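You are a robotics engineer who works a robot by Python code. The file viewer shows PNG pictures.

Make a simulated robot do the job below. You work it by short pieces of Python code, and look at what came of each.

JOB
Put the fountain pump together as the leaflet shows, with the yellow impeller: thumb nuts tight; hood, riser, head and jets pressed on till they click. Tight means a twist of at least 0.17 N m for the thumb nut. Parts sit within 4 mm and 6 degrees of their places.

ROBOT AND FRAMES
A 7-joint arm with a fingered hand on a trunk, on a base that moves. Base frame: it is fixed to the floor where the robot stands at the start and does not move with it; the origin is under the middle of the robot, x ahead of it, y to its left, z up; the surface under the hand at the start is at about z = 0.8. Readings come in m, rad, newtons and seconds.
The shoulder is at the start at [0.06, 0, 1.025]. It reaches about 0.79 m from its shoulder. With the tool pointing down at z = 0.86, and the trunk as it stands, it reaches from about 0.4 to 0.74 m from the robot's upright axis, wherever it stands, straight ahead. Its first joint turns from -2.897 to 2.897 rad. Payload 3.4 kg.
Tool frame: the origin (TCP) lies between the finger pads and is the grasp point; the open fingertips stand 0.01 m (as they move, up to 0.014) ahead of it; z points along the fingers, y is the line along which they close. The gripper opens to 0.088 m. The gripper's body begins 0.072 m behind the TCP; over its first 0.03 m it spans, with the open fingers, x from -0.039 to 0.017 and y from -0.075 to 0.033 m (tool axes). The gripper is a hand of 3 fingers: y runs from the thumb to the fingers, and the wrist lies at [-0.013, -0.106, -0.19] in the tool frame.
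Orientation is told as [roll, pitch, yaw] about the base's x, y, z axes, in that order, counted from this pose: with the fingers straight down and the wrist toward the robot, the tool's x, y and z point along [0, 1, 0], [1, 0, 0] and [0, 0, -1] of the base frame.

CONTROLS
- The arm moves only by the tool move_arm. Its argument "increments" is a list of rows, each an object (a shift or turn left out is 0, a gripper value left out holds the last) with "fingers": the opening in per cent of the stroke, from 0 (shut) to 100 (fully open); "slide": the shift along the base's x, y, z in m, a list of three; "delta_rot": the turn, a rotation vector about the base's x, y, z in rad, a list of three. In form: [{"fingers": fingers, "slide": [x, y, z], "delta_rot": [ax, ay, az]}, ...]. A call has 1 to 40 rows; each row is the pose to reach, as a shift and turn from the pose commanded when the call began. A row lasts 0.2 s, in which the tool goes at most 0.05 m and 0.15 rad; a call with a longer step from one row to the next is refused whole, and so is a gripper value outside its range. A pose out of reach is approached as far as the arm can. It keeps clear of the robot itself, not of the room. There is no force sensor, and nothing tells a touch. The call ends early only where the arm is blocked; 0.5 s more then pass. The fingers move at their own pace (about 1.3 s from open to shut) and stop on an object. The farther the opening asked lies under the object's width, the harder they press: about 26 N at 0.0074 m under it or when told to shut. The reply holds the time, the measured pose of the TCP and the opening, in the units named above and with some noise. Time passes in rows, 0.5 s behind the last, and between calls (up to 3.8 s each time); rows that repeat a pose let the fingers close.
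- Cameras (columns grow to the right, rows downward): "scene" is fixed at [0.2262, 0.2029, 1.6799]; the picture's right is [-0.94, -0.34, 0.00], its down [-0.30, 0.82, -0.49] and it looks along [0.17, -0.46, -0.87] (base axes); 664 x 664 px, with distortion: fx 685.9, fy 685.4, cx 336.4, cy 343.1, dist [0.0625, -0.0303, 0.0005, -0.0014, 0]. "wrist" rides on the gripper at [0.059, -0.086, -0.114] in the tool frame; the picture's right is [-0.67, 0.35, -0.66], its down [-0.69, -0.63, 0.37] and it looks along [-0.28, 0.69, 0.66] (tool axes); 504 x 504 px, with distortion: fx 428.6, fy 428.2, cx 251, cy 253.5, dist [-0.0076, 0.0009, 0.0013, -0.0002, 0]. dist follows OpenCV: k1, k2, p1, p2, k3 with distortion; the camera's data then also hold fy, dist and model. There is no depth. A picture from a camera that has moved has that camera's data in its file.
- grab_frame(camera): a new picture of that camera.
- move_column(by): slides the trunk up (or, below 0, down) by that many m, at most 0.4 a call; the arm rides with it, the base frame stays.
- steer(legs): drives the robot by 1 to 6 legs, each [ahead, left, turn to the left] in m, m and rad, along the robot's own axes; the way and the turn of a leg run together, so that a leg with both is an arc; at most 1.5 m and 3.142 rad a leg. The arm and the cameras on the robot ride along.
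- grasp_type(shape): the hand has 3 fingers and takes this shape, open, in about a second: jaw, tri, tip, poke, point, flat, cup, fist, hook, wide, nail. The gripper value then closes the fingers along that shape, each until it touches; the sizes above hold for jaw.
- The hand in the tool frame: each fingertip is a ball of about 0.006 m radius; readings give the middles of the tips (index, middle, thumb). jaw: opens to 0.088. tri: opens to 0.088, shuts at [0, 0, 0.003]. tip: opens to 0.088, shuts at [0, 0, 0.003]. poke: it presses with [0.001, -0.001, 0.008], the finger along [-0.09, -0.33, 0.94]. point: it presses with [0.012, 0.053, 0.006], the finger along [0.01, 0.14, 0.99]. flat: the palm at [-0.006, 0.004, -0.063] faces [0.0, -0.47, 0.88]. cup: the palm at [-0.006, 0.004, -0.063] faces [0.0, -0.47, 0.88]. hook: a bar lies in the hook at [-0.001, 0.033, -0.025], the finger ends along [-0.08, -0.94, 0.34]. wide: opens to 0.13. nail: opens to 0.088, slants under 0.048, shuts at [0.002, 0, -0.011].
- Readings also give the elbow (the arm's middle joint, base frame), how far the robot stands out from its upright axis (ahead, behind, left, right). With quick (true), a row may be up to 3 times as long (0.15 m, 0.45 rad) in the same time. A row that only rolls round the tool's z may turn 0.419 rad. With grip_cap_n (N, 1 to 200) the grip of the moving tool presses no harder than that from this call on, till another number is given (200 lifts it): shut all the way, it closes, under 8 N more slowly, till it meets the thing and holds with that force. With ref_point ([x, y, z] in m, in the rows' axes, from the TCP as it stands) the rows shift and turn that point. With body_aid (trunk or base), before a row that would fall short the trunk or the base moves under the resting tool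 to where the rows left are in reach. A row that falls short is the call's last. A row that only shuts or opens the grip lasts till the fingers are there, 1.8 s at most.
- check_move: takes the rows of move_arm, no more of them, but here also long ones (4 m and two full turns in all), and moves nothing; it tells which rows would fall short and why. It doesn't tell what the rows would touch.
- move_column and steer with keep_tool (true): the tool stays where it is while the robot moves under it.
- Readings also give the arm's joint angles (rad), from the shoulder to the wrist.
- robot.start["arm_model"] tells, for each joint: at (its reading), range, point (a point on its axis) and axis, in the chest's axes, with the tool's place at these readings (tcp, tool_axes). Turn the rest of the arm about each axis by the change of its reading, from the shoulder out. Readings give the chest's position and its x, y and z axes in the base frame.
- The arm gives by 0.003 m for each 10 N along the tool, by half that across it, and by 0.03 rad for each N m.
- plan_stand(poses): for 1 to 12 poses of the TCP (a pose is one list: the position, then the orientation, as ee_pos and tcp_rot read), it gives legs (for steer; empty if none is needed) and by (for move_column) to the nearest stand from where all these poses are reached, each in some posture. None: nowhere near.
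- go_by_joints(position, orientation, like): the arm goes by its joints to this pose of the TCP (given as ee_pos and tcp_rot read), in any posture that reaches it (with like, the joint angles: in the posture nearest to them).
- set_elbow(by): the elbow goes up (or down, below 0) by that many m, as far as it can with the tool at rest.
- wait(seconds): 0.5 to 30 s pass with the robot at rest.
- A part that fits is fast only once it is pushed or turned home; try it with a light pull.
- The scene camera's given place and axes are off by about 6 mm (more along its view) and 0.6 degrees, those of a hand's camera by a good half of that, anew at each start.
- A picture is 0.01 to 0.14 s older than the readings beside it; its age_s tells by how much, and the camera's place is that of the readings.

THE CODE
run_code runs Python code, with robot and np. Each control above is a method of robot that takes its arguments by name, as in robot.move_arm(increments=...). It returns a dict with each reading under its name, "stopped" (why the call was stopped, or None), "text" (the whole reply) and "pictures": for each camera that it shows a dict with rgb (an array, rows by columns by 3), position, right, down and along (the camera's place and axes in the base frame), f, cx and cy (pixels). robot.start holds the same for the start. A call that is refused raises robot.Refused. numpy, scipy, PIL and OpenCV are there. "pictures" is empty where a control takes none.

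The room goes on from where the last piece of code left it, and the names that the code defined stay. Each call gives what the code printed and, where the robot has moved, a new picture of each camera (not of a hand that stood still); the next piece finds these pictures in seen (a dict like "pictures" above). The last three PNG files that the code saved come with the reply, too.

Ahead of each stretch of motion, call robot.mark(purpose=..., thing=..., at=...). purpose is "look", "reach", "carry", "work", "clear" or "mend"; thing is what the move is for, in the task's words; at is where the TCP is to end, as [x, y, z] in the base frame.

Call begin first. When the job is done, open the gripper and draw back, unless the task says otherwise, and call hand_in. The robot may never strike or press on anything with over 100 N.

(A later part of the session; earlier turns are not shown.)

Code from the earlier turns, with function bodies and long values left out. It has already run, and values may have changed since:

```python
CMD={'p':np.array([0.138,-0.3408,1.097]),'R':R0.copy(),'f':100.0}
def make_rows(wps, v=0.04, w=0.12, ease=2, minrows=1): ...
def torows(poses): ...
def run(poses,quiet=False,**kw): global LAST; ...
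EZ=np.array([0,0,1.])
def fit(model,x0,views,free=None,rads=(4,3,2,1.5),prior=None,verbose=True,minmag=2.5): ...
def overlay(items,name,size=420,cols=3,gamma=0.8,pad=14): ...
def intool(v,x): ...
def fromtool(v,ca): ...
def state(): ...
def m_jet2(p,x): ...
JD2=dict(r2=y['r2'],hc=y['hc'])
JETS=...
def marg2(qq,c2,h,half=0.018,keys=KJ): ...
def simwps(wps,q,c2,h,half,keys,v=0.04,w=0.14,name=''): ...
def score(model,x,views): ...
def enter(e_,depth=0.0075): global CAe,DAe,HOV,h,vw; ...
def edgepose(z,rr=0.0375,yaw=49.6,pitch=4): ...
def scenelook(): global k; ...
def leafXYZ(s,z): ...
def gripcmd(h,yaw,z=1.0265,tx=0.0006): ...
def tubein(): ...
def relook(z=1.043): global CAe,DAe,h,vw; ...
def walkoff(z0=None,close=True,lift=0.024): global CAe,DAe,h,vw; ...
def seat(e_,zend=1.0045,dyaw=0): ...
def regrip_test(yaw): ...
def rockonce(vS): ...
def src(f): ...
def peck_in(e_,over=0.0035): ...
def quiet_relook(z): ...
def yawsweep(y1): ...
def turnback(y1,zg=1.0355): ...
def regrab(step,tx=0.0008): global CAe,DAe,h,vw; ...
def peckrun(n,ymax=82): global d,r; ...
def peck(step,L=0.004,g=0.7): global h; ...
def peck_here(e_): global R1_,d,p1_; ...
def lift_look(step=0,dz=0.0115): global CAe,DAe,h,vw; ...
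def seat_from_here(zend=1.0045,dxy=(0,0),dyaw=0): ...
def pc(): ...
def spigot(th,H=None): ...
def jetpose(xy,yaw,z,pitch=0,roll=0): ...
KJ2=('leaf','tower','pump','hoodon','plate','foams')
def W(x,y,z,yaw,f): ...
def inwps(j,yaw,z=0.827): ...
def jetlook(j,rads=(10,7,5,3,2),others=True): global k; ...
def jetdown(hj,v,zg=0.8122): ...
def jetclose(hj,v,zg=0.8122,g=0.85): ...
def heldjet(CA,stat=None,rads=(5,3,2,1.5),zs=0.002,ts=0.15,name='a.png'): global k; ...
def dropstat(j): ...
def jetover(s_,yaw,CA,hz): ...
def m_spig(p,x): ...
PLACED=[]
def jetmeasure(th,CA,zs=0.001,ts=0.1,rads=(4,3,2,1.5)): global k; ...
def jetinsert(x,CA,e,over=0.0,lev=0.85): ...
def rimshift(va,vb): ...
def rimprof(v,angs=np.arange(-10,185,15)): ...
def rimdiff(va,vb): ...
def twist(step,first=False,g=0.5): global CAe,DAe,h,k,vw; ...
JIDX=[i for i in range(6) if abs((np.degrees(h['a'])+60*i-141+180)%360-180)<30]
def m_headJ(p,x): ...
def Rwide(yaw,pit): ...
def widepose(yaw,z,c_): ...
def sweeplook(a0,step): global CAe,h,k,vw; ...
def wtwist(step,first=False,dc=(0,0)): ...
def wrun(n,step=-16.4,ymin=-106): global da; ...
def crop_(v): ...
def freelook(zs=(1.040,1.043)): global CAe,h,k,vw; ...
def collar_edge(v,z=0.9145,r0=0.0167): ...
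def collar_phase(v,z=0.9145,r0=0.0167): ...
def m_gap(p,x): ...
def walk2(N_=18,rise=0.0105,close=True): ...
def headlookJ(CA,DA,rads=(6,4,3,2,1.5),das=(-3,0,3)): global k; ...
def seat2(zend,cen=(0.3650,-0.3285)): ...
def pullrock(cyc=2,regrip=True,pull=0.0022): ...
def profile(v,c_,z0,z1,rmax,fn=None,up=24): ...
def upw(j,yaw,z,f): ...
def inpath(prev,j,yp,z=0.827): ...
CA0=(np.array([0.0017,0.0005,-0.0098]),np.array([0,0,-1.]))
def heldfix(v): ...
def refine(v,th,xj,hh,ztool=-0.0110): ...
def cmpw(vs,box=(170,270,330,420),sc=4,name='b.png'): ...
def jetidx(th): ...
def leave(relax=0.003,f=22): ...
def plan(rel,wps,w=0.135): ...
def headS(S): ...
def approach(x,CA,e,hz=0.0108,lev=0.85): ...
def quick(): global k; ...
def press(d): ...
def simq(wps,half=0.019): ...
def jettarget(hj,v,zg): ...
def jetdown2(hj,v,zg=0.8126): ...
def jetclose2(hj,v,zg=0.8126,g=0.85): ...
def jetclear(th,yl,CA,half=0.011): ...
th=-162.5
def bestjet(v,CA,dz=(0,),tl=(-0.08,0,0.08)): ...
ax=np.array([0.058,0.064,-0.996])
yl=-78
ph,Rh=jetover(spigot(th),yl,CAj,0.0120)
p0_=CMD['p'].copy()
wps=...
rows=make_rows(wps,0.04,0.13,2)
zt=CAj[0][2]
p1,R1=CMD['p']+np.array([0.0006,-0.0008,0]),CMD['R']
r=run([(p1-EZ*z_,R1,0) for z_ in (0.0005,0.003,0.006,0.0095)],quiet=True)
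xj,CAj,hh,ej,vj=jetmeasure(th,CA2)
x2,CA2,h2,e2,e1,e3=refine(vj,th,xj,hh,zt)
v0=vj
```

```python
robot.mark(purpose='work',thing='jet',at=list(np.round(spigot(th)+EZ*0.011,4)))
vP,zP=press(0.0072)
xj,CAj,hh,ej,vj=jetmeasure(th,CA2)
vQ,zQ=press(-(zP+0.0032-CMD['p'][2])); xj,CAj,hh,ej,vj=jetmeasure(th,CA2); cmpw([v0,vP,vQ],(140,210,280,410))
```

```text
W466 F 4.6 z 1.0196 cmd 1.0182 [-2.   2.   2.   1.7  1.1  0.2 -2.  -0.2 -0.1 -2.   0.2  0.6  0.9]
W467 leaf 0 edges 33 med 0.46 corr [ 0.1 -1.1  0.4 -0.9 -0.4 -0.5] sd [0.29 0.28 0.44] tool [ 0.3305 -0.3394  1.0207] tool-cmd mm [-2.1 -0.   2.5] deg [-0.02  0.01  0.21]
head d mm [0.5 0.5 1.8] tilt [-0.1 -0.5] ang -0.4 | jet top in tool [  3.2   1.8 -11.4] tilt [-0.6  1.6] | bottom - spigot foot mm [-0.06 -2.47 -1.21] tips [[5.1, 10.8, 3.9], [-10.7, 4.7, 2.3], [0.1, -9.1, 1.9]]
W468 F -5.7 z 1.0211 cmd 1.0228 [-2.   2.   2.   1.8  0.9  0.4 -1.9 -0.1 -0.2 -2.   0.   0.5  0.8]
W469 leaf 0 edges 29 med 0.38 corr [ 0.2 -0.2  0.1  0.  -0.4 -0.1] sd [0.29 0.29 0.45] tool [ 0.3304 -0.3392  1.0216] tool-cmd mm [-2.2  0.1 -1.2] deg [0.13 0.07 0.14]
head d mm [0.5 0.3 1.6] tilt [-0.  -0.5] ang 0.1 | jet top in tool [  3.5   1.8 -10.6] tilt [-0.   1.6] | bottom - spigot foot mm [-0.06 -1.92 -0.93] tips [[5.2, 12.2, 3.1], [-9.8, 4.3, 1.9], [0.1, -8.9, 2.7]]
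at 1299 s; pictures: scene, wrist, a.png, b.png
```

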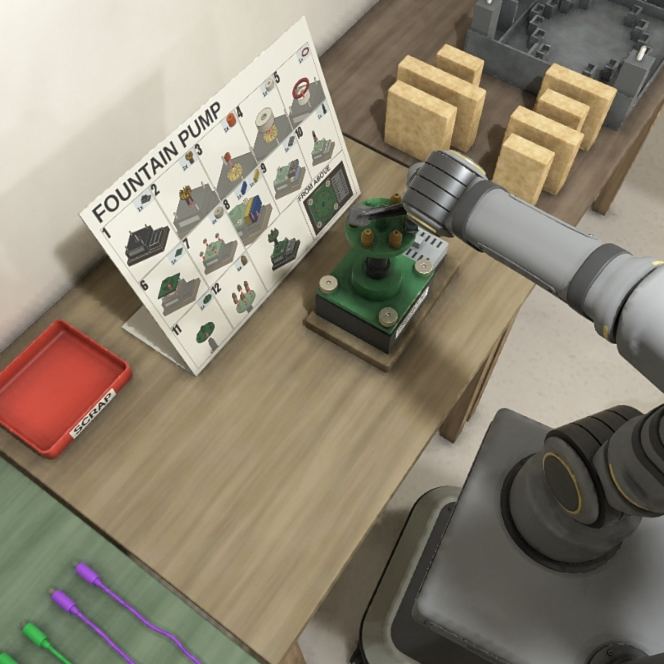

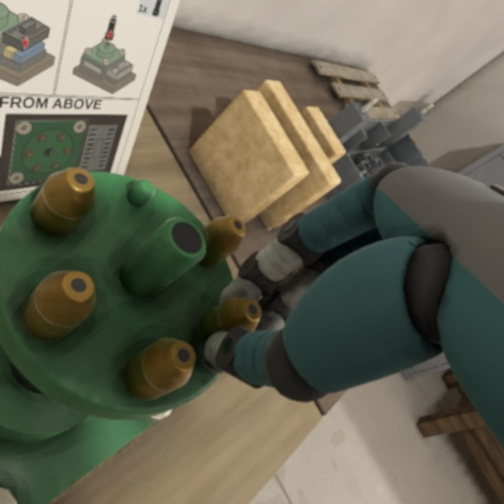

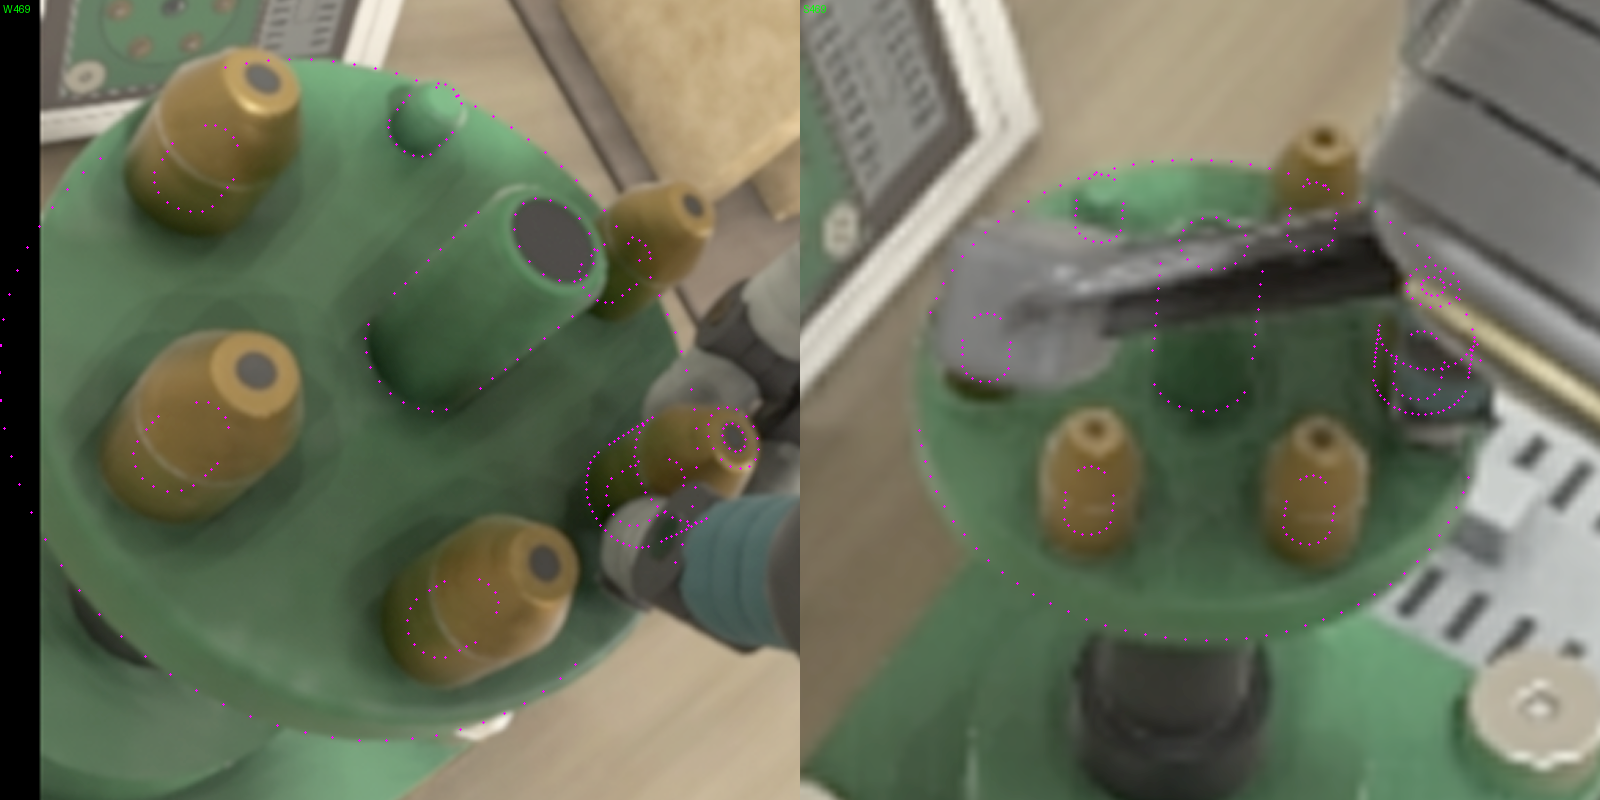

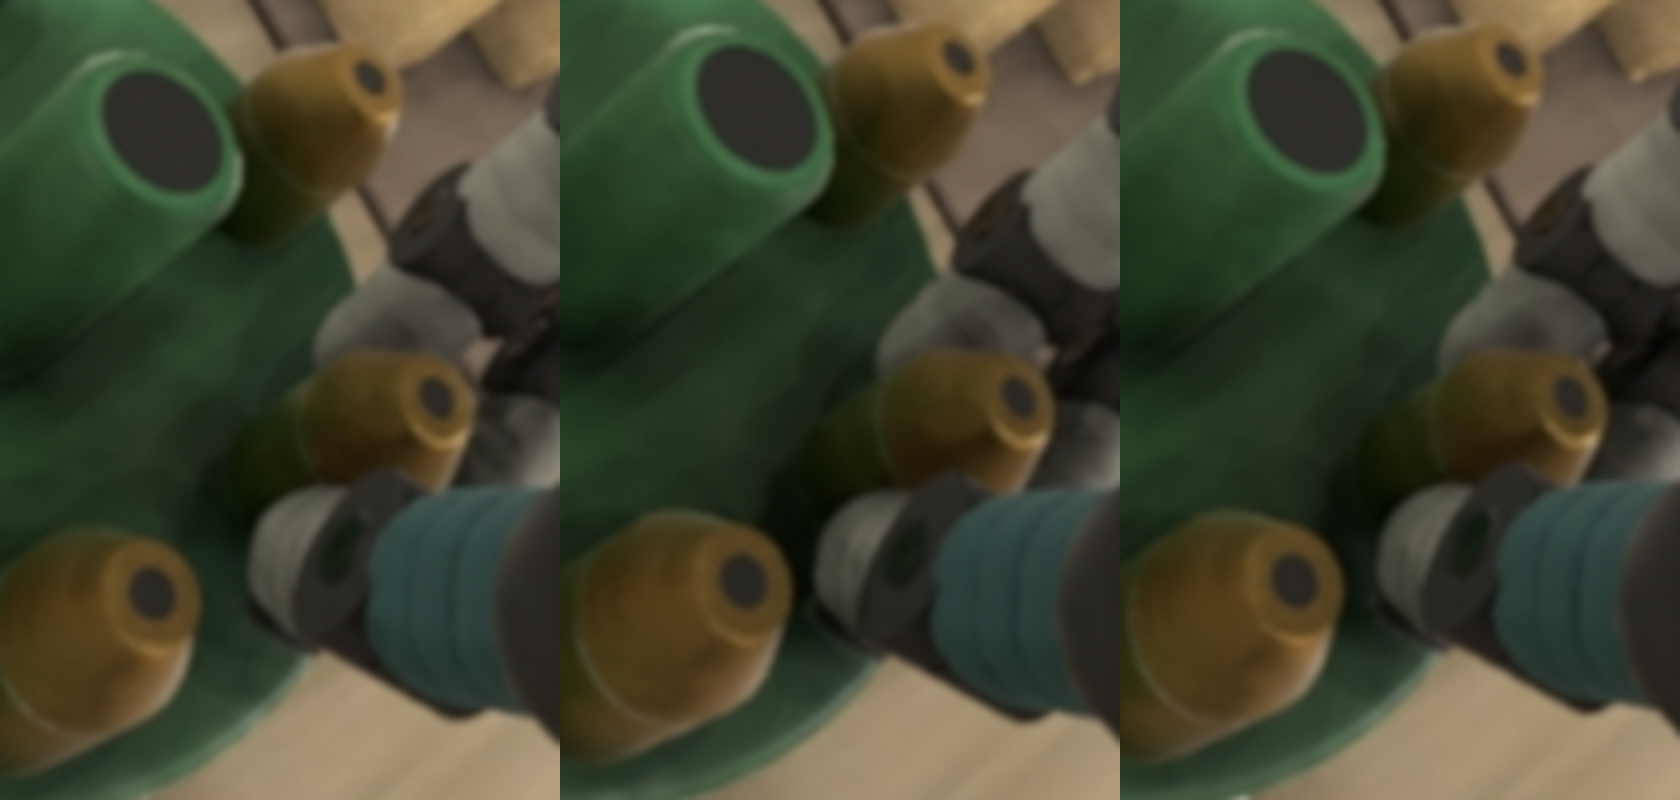

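```python
vR,zR=press(-0.002); xj,CAj,hh,ej,vj=jetmeasure(th,CA2); cmpw([vP,vQ,vR],(140,210,280,410))
```

```text
W470 F -4.7 z 1.0234 cmd 1.0248 [-2.   2.   2.   2.   1.6  1.5 -1.7  0.2  0.1 -2.   0.   0.4  0.7]
W471 leaf 0 edges 30 med 0.52 corr [ 0.3 -0.8  0.4 -0.6 -0.5 -0.3] sd [0.29 0.29 0.45] tool [ 0.3303 -0.3386  1.0232] tool-cmd mm [-2.2  0.7 -1.6] deg [0.12 0.01 0.17]
head d mm [1.1 1.2 2. ] tilt [0.9 0.3] ang 0.0 | jet top in tool [  4.4   1.  -10.8] tilt [0.5 2.5] | bottom - spigot foot mm [ 0.22 -1.14 -0.2 ] tips [[6.5, 12.5, 4.4], [-10.2, 3.9, 2.0], [0.1, -8.9, 2.7]]
at 1300 s; pictures: scene, wrist, a.png, b.png
```

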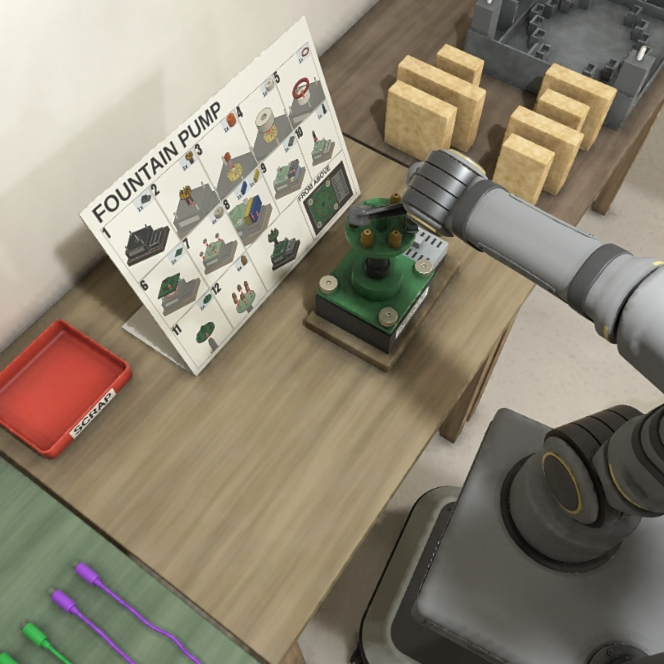

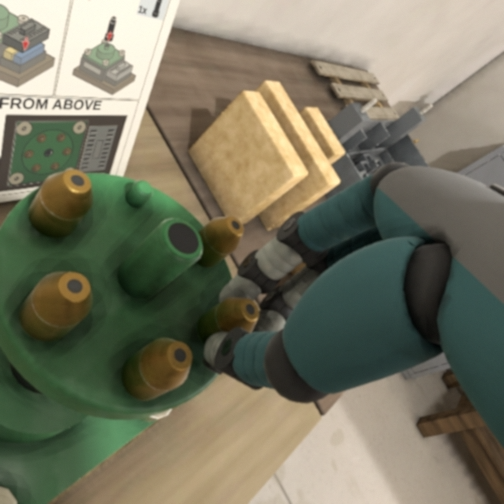

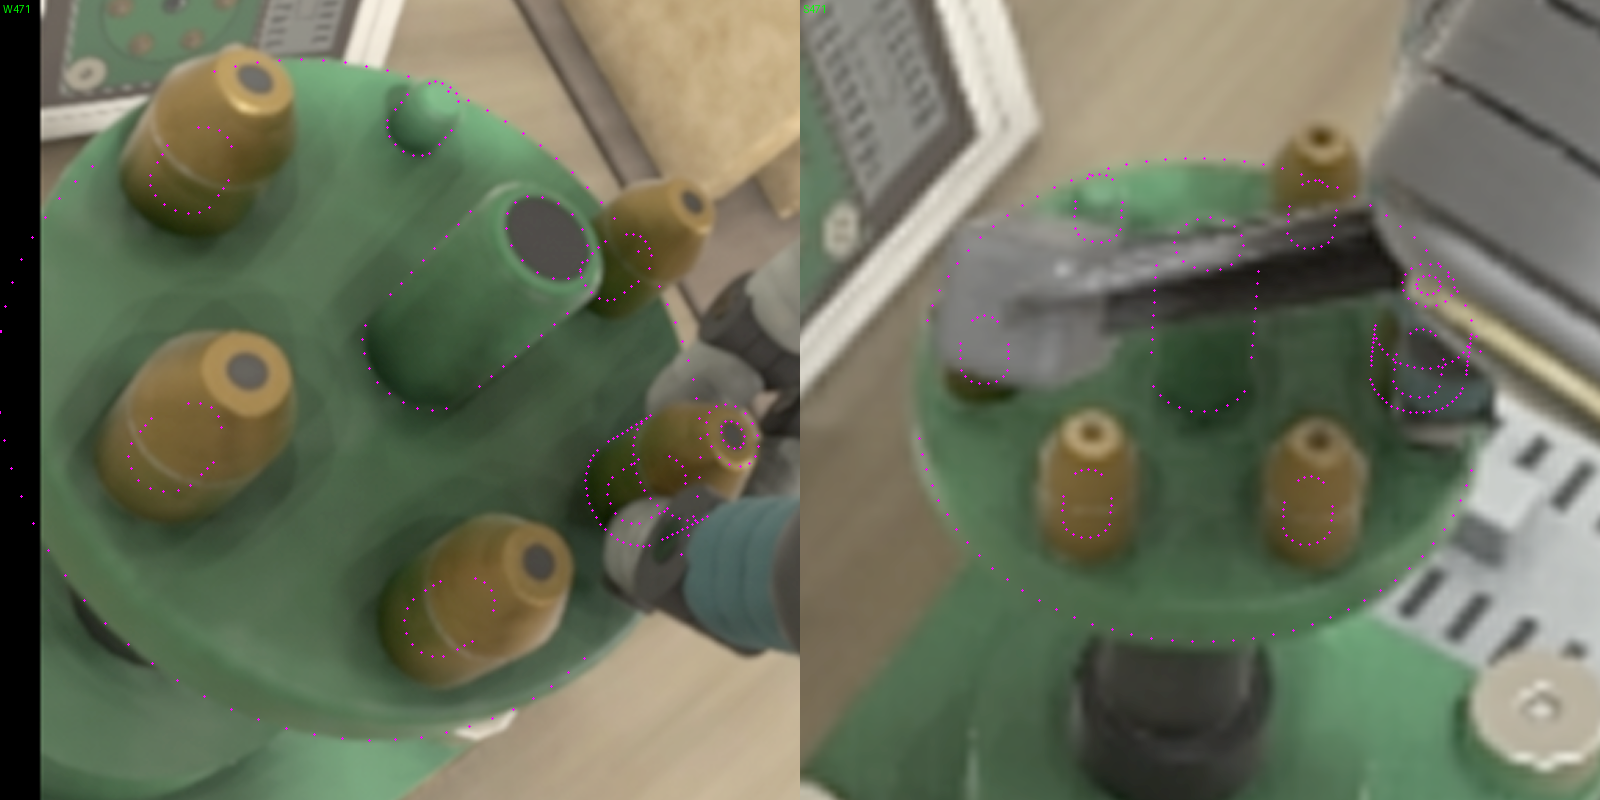

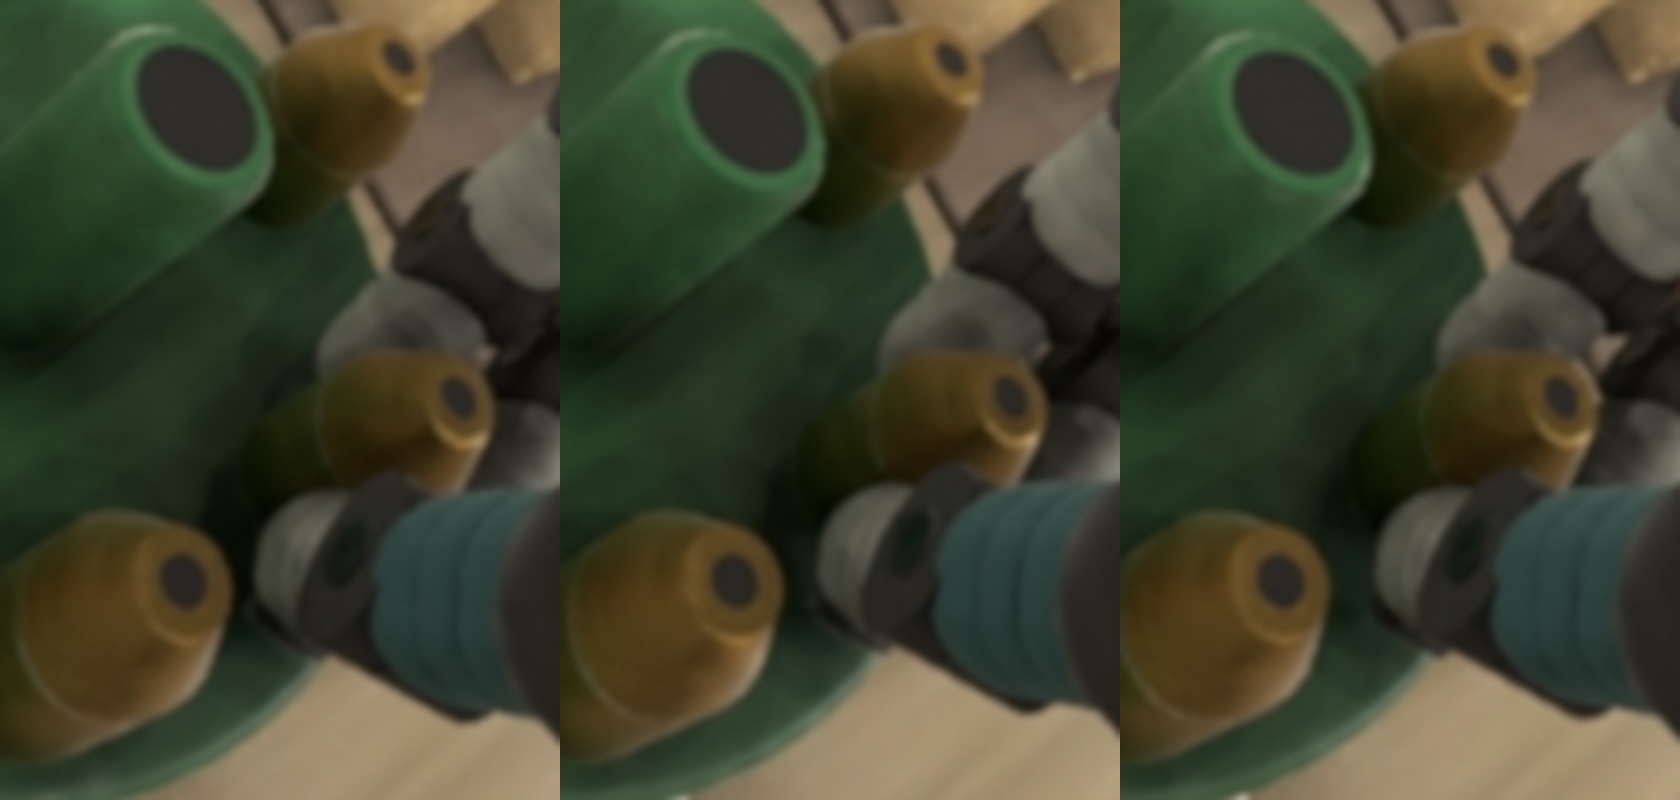

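```python
vP2,zP2=press(0.0078)
JIDX.append(jetidx(-162.5)); PLACED.append(spigot(-162.5)); print(JIDX)
rel=leave(relax=-(zP2+0.0006-CMD['p'][2])); rel[-1]=(rel[1][0]+EZ*0.010,rel[1][1],22); p0_=CMD['p']; x,y=JETS['JF']; yp=-5
wps=[(np.r_[p0_[:2],1.054],CMD['R'],24),W(0.322,-0.40,1.066,-55,29),W(0.312,-0.485,1.02,-28,29),W(x,y+0.005,0.94,yp-4,29)]+inwps('JF',yp)
rows,ok=plan(rel,wps)
if ok:
    robot.mark(purpose='clear',thing='jet',at=list(np.round(rel[-1][0],4))); r=run(rel,quiet=True)
    robot.mark(purpose='reach',thing='jet',at=[x,y,0.812]); r=run(rows)
    print(marg2(*state(),0.019,KJ2)); hj,vj=jetlook('JF'); hS2=headS('S'+vj[1:])
```

```text
W472 F 11.7 z 1.0205 cmd 1.017 [-2.   1.7  2.   1.8  1.2  0.6  2.  -0.1  0.  -2.   0.2  0.6  0.9]
[2, 0, 5, 4, 1]
every row is in reach 14
 14 {'arm': (68, 'foams', 14), 'body': (52, 'tower', 1), 'fing': (-5, 'tower', 1)} lim 0.43 q6 0.75 step 0.36 [ 0.88  0.68 -0.29  1.62  1.08  0.88 -1.85]
t 1305.9 ee [0.3088, -0.5269, 0.8304] rot [ 0.2  0.2 -4.8] w 0.0246 cmd [ 0.3104 -0.5278  0.827 ] stopped None q [0.932, 0.656, -0.225, 1.623, 1.026, 0.862, -1.819]
{'arm': (69, 'foams'), 'body': (59, 'foams'), 'fing': (50, 'plate')}
W473 leaf 0 edges 0 med None corr [0. 0. 0. 0. 0. 0.] sd [0.7 0.7 0.7] tool [ 0.3092 -0.5279  0.8305] tool-cmd mm [-1.2 -0.2  3.5] deg [0.26 0.21 0.22]
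{'x': (0.3106, 0.0), 'y': (-0.5262, 0.0)} n 78 med 0.28
jet in tool [1.9 1.3 8.5]
head [ 0.3653 -0.3285  1.0399] [-0.9  0.3] 0.4 [-2.   2.  -0.4 -0.1 -0.2 -0.1  0.  -0.1  0.1  0.1  0.1  0.1  0.1]
at 1306 s; pictures: scene, wrist, a.png, b.png
```

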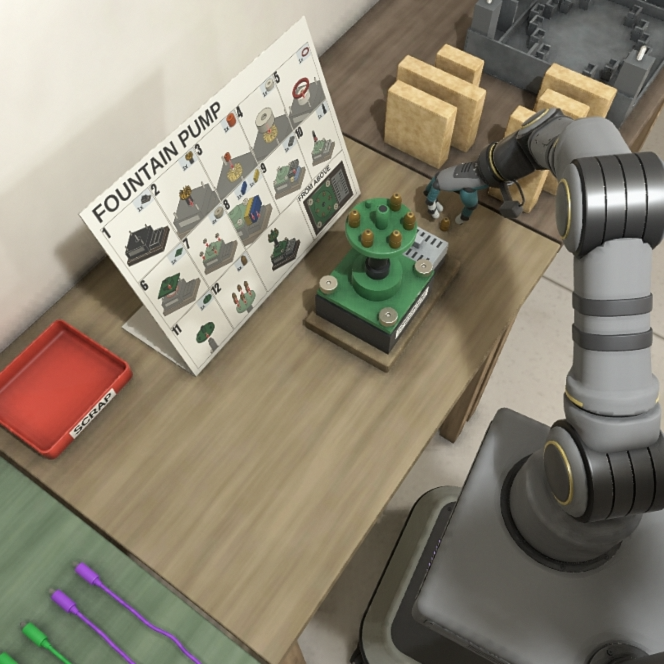

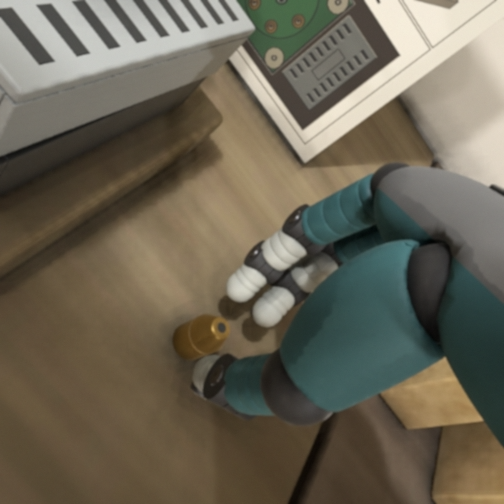

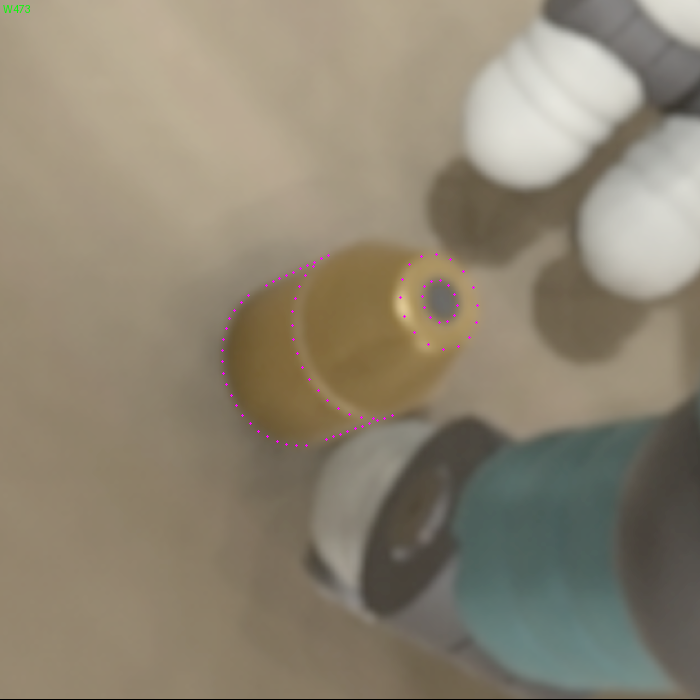

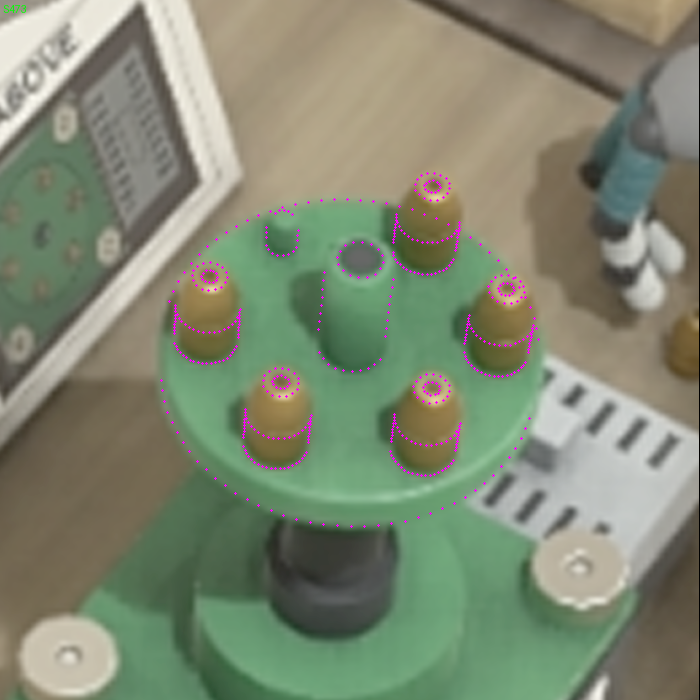

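```python
hS=hS2; r=jetdown2(hj,vj,0.8146); hj,vj=jetlook('JF',rads=(5,3,2)); print(r['ee_pos'],CMD['p'],np.round(1000*jettarget(hj,vj,0.8124),1))
```

```text
W474 leaf 0 edges 0 med None corr [0. 0. 0. 0. 0. 0.] sd [0.7 0.7 0.7] tool [ 0.3094 -0.5266  0.8113] tool-cmd mm [-2.3  1.1  0.2] deg [0.16 0.2  0.19]
{'x': (0.3103, 0.0), 'y': (-0.5257, 0.0)} n 78 med 0.32
jet in tool [  1.    0.9 -10.7]
[0.3089, -0.5263, 0.8114] [ 0.3117 -0.5277  0.8111] [ 0.9 -0.9  1.1]
at 1307 s; pictures: scene, wrist, a.png
```

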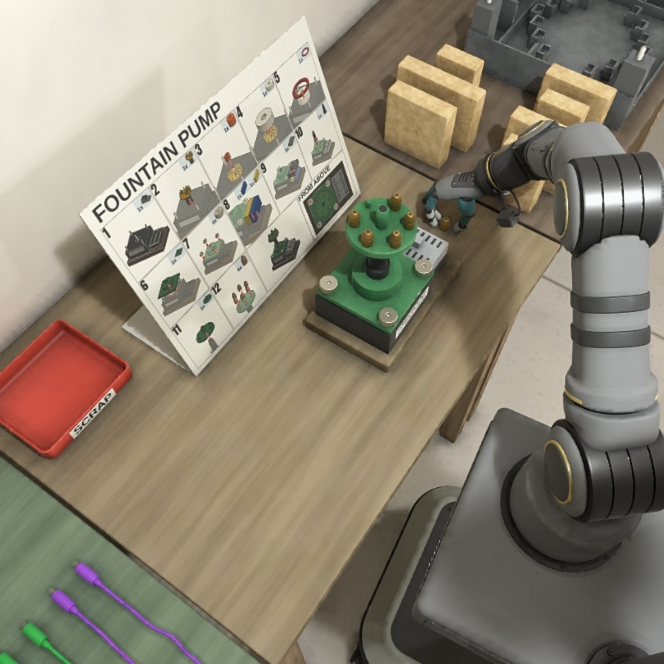

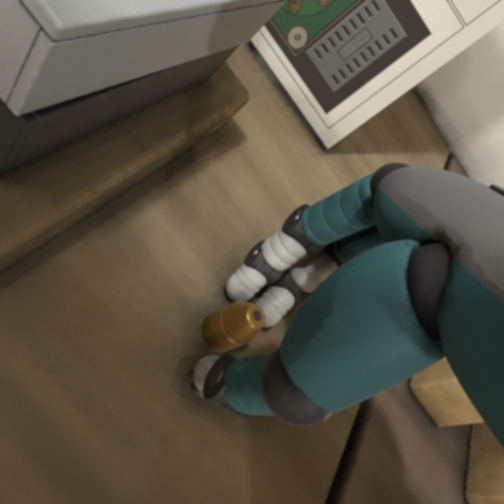

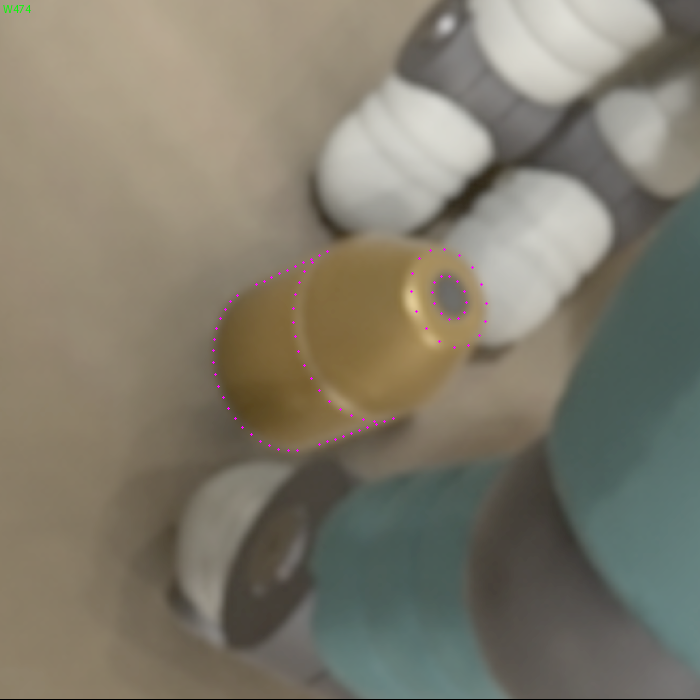

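```python
r=jetclose2(hj,vj,0.8124,g=0.7)
xj,CAj,vj=heldjet(CA0,zs=0.001); CAj=heldfix(vj); xb=bestjet(vj,CAj,dz=(0,-0.001))
th=-42.5
for yl in (44,40,36,32): print(yl,{k_:v_ for k_,v_ in jetclear(th,yl,CAj,0.016).items() if v_[0]<20})
```

```text
corr [ 0.9 -0.9  1.1]
[[0.0036, 0.0098, 0.0034], [-0.0087, 0.0051, 0.0034], [0.0001, -0.0136, 0.0028]] [0.3093, -0.5264, 0.8115]
{'x': (0.3086, 0.0003), 'y': (-0.5258, 0.0003), 'z': (0.8212, 0.0004), 'tx': (0.0014, 0.0058), 'ty': (-0.0069, 0.005)} n 59 med 0.18
held: top in tool [  1.4  -1.3 -10.1] axis [-0.004 -0.002 -1.   ] bottom [ 1.5 -1.2 11.9]
held [  1.8  -1.9 -10.8] [ 0.001 -0.008 -1.   ] 38.7
38.9 [  2.2  -2.6 -11.8] [ 0.006 -0.012 -1.   ]
38.8 [  2.2  -2.6 -11.8] [ 0.006 -0.014 -1.   ]
38.8 [  2.2  -2.6 -11.8] [ 0.006 -0.014 -1.   ]
38.8 [  2.2  -2.6 -11.8] [ 0.006 -0.014 -1.   ]
44 {-102: (np.float64(7.6), 31), 18: (np.float64(2.5), 14)}
40 {-102: (np.float64(6.3), 31), 18: (np.float64(3.9), 14)}
36 {-102: (np.float64(5.0), 31), 18: (np.float64(5.4), 14)}
32 {-102: (np.float64(3.9), 31), 18: (np.float64(6.9), 14)}
at 1309 s; pictures: scene, wrist, a.png
```

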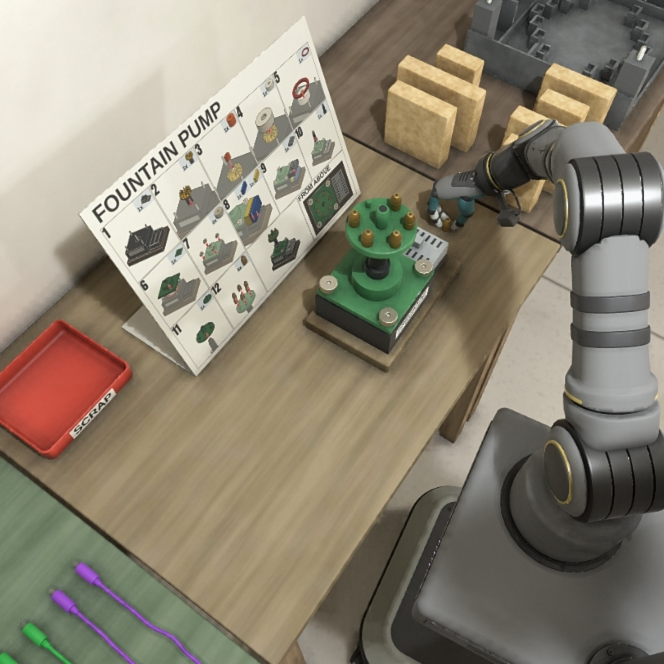

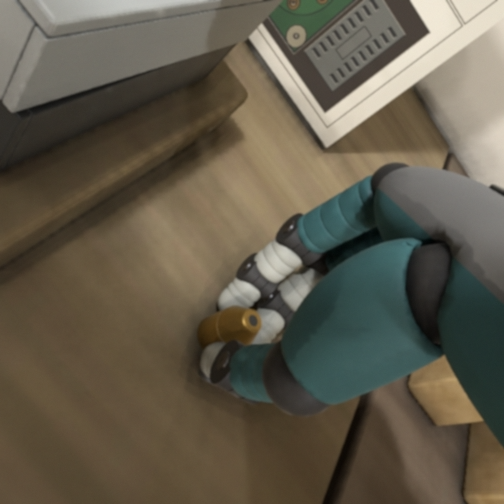

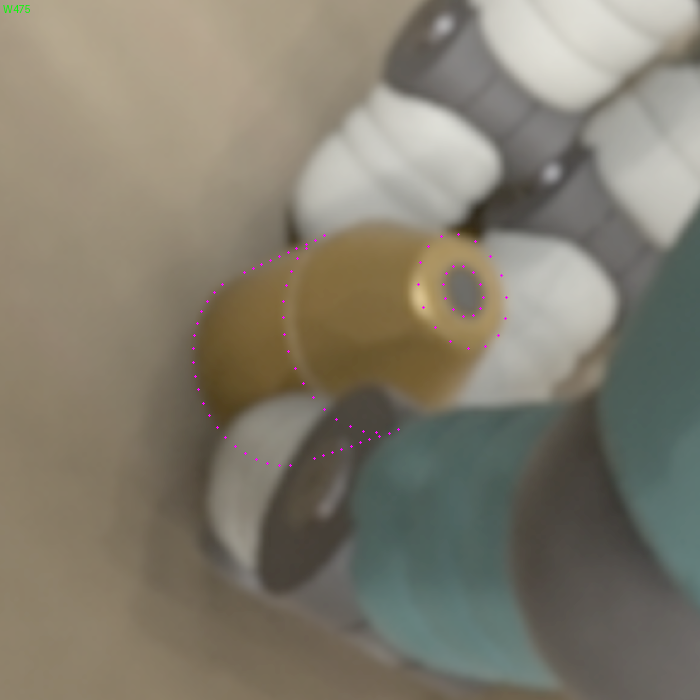

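```python
yl=36
ph,Rh=jetover(spigot(th),yl,CAj,0.0120); p0_=CMD['p'].copy()
wps=[(p0_+EZ*0.05,CMD['R'],0),W(0.325,-0.51,0.95,3,0),W(0.37,-0.43,1.04,22,0),(ph+np.array([0.001,-0.008,0.026]),Rh,0),(ph,Rh,0)]
simwps(wps[:-1],*state(),0.013,KJ2)
rows=make_rows(wps,0.04,0.13,2); c=robot.check_move(increments=torows(rows)); print(c['text']); print(np.round([r_[0] for r_ in rows],3))
if c['text'].startswith('every row'):
    robot.mark(purpose='carry',thing='jet',at=list(np.round(spigot(th)+EZ*0.011,4)))
    r=run(rows); zt=CAj[0][2]; xj,CAj,hh,ej,vj=jetmeasure(th,CAj)
    x2,CA2,h2,e2,e1,e3=refine(vj,th,xj,hh,zt)
```

```text
10 {'arm': (69, 'foams', 1), 'body': (59, 'foams', 1), 'fing': (16, 'tower', 9)} lim 0.54 q6 0.86 step 0.1 [ 0.65  0.27 -0.13  1.4   0.68  1.47 -1.59]
every row is in reach
fingertips at the last pose, as now bent (base frame): [[0.397, -0.341, 1.031], [0.4, -0.356, 1.03], [0.38, -0.359, 1.032]]
[[ 0.312 -0.528  0.825]
 [ 0.312 -0.528  0.85 ]
 [ 0.314 -0.526  0.888]
 [ 0.32  -0.518  0.925]
 [ 0.328 -0.506  0.961]
 [ 0.34  -0.486  0.991]
 [ 0.354 -0.462  1.018]
 [ 0.368 -0.433  1.038]
 [ 0.382 -0.4    1.051]
 [ 0.394 -0.366  1.059]
 [ 0.395 -0.355  1.046]
 [ 0.394 -0.353  1.034]]
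t 1311.7 ee [0.3911, -0.3509, 1.0325] rot [ 0.2  0.3 36.2] w 0.0051 cmd [ 0.394  -0.3526  1.0339] stopped None q [0.663, 0.244, -0.105, 1.52, 0.677, 1.384, -1.641]
W476 leaf 0 edges 29 med 0.66 corr [ 0.4  0.5 -0.2  0.9 -0.3  0.1] sd [0.32 0.31 0.45] tool [ 0.3917 -0.3526  1.033 ] tool-cmd mm [-2.3  0.  -0.8] deg [0.1  0.02 0.17]
head d mm [-0.9 -0.9  1.3] tilt [-0.3  0.1] ang 0.5 | jet top in tool [  2.9  -0.2 -10.9] tilt [3.1 3. ] | bottom - spigot foot mm [-0.62  0.88 10.62] tips [[6.1, 8.8, 4.8], [-9.2, 0.9, 3.3], [0.3, -11.1, 1.5]]
free e [-0.62  0.88 10.62] jet tilt [3.1 3. ] in tool [  2.9  -0.2 -10.9] head [-0.9 -0.9  1.3] [-0.3  0.1] 0.5 scores 34 31
fixed e [-1.59  0.3  11.94] jet tilt [3.4 4.1] in tool [  3.1   0.1 -10.9] head [-0.  -0.5  0. ] [-0.6 -0.3] 0.4 scores 36 31
scene e [-1.58  0.09 11.55]
at 1312 s; pictures: scene, wrist, a.png
```

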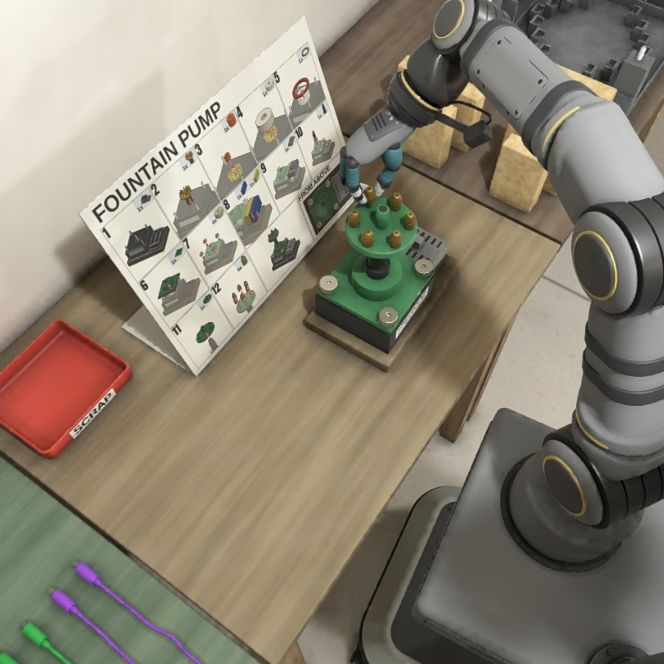

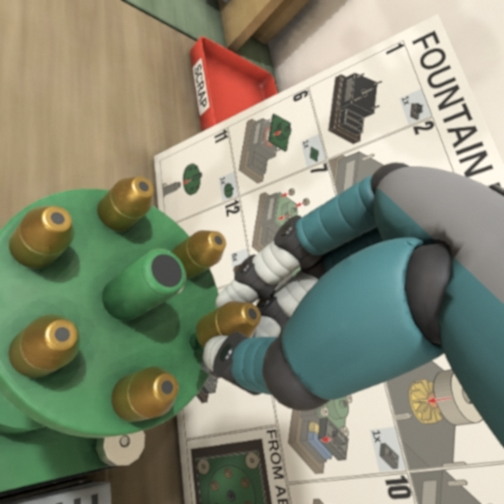

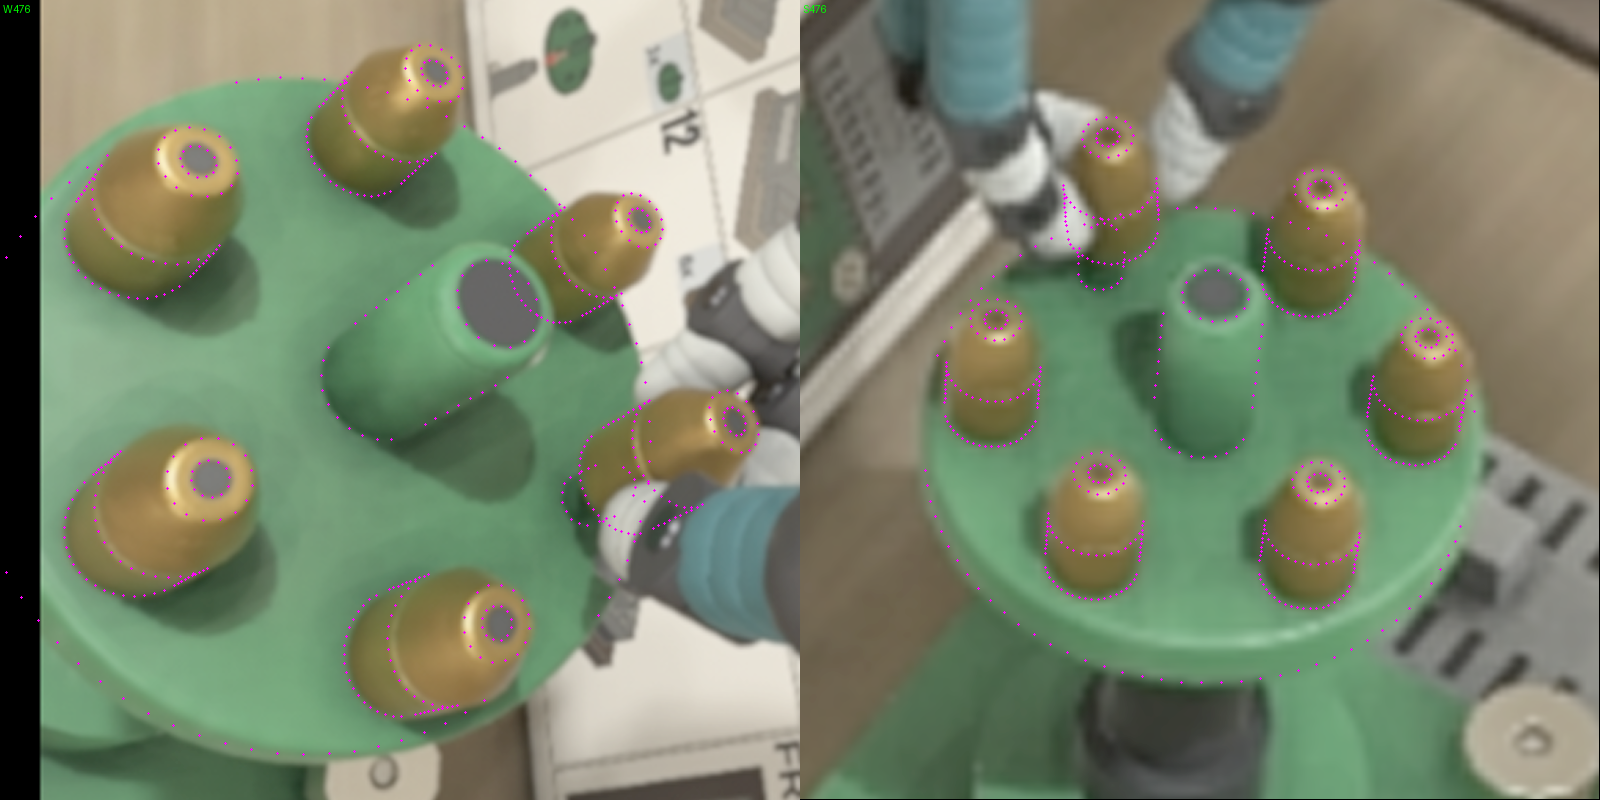

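```python
print(jetclear(th,yl,CA2,0.016))
r=approach(x2,CA2,np.array([-0.0014,0.0002,0.0118]),hz=0.0106); print(r['ee_pos'],CMD['p'])
xj,CAj,hh,ej,vj=jetmeasure(th,CA2); x2,CA2,h2,e2,e1,e3=refine(vj,th,xj,hh,zt)
```

```text
{-102: (np.float64(4.1), 31), 138: (np.float64(54.6), 33), 78: (np.float64(38.6), 15), 18: (np.float64(7.3), 15), -162: (np.float64(37.1), 30), 'tube': (np.float64(22.2), 33)}
[0.3926, -0.3513, 1.0311] [ 0.3948 -0.3535  1.0327]
W477 leaf 0 edges 18 med 0.46 corr [ 0.7  0.4 -0.1  0.7 -0.7  0.4] sd [0.32 0.31 0.45] tool [ 0.3931 -0.3534  1.0315] tool-cmd mm [-1.7  0.1 -1.2] deg [-0.01  0.23  0.05]
head d mm [-0.7 -1.2  1.3] tilt [-0.4  0.2] ang 0.3 | jet top in tool [  3.6  -0.8 -11.9] tilt [-0.1  0.5] | bottom - spigot foot mm [0.44 0.97 9.98] tips [[6.1, 8.8, 4.8], [-9.2, 0.9, 3.3], [0.3, -11.1, 1.5]]
free e [0.44 0.97 9.98] jet tilt [-0.1  0.5] in tool [  3.6  -0.8 -11.9] head [-0.7 -1.2  1.3] [-0.4  0.2] 0.3 scores 41 18
fixed e [ 0.17  0.49 10.4 ] jet tilt [0.6 0.5] in tool [  3.1   0.1 -10.8] head [ 0.3 -0.9  0. ] [-0.6 -0.4] 0.3 scores 39 27
scene e [0.23 0.36 9.99]
at 1312 s; pictures: scene, wrist, a.png
```

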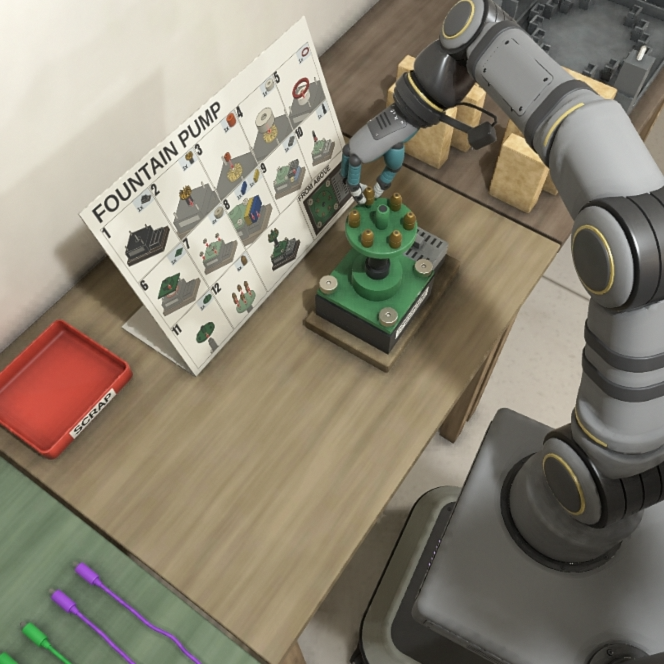

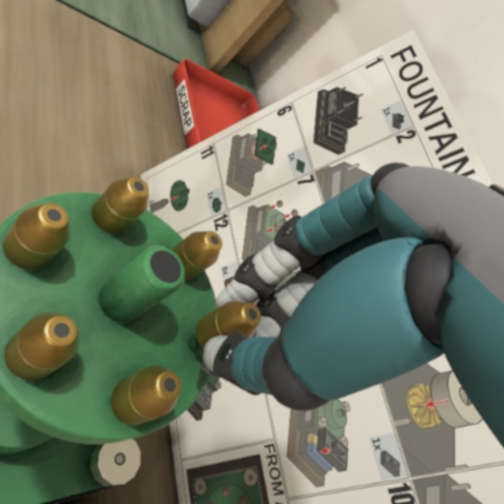

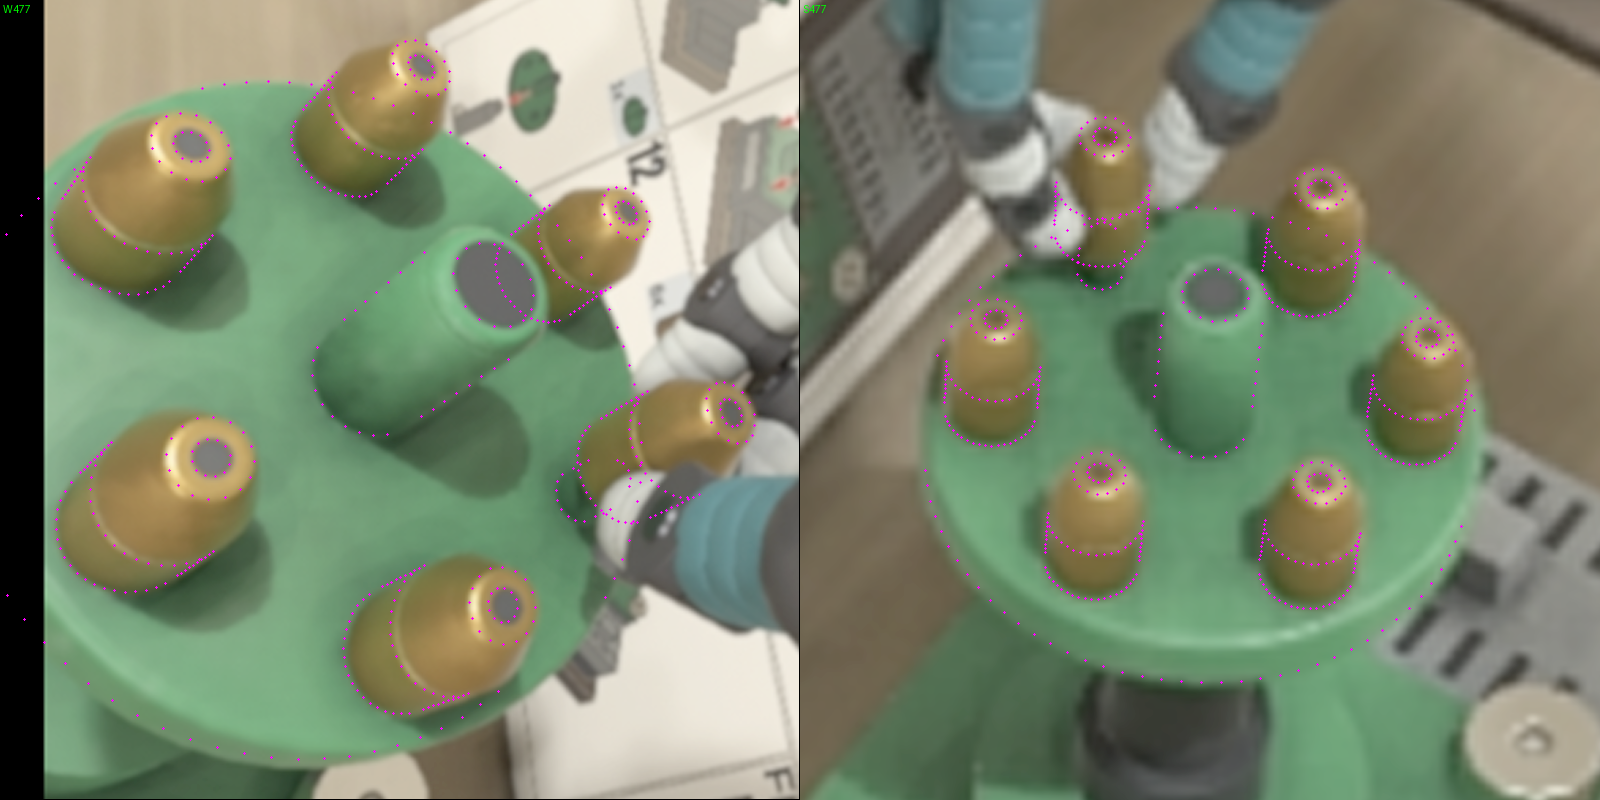

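```python
p1,R1=CMD['p']+np.array([-0.0002,-0.0003,0]),CMD['R']
r=run([(p1-EZ*z_,R1,0) for z_ in (0.002,0.0055,0.009)],quiet=True); F_=(r['ee_pos'][2]-CMD['p'][2])/0.0003; print('F',round(F_,1),r['ee_pos'],CMD['p'])
xj,CAj,hh,ej,vj=jetmeasure(th,CA2); v0=vj
if F_<9 and ej[2]<0.005:
    robot.mark(purpose='work',thing='jet',at=list(np.round(spigot(th)+EZ*0.011,4)))
    vP,zP=press(0.0075); xj,CAj,hh,ej,vj=jetmeasure(th,CAj); cmpw([v0,vP],(140,210,280,410))
```

```text
F -2.0 [0.3925, -0.3527, 1.0231] [ 0.3946 -0.3538  1.0237]
W478 leaf 0 edges 19 med 0.51 corr [ 0.6 -0.1  0.1  0.2 -0.6  0.1] sd [0.31 0.3  0.45] tool [ 0.3932 -0.3535  1.0235] tool-cmd mm [-1.4  0.3 -0.2] deg [0.1  0.21 0.1 ]
head d mm [-0.8 -0.7  2.1] tilt [-0.5  0.5] ang 0.5 | jet top in tool [  3.5  -0.7 -11.8] tilt [0.6 0.3] | bottom - spigot foot mm [0.36 0.58 0.93] tips [[6.4, 9.1, 3.1], [-9.2, 0.9, 3.3], [0.3, -11.1, 1.5]]
W479 F 12.7 z 1.02 cmd 1.0162 [-2.   2.  -0.1 -0.2 -0.3 -0.1 -0.2 -0.2 -0.2 -0.2 -0.1 -0.3  0.1]
W480 leaf 0 edges 21 med 0.51 corr [-0.1 -0.7  0.2 -0.3  0.  -0.4] sd [0.31 0.3  0.45] tool [ 0.3929 -0.3538  1.0206] tool-cmd mm [-1.7 -0.   4.4] deg [ 0.01 -0.01  0.07]
head d mm [-0.3 -1.1  1.9] tilt [0.1 0.2] ang 0.5 | jet top in tool [  3.   -0.4 -12.6] tilt [-0.4 -0.2] | bottom - spigot foot mm [ 0.69  0.36 -0.69] tips [[6.4, 9.1, 3.1], [-9.2, 0.9, 3.3], [0.3, -11.1, 1.5]]
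at 1314 s; pictures: scene, wrist, a.png, b.png
```

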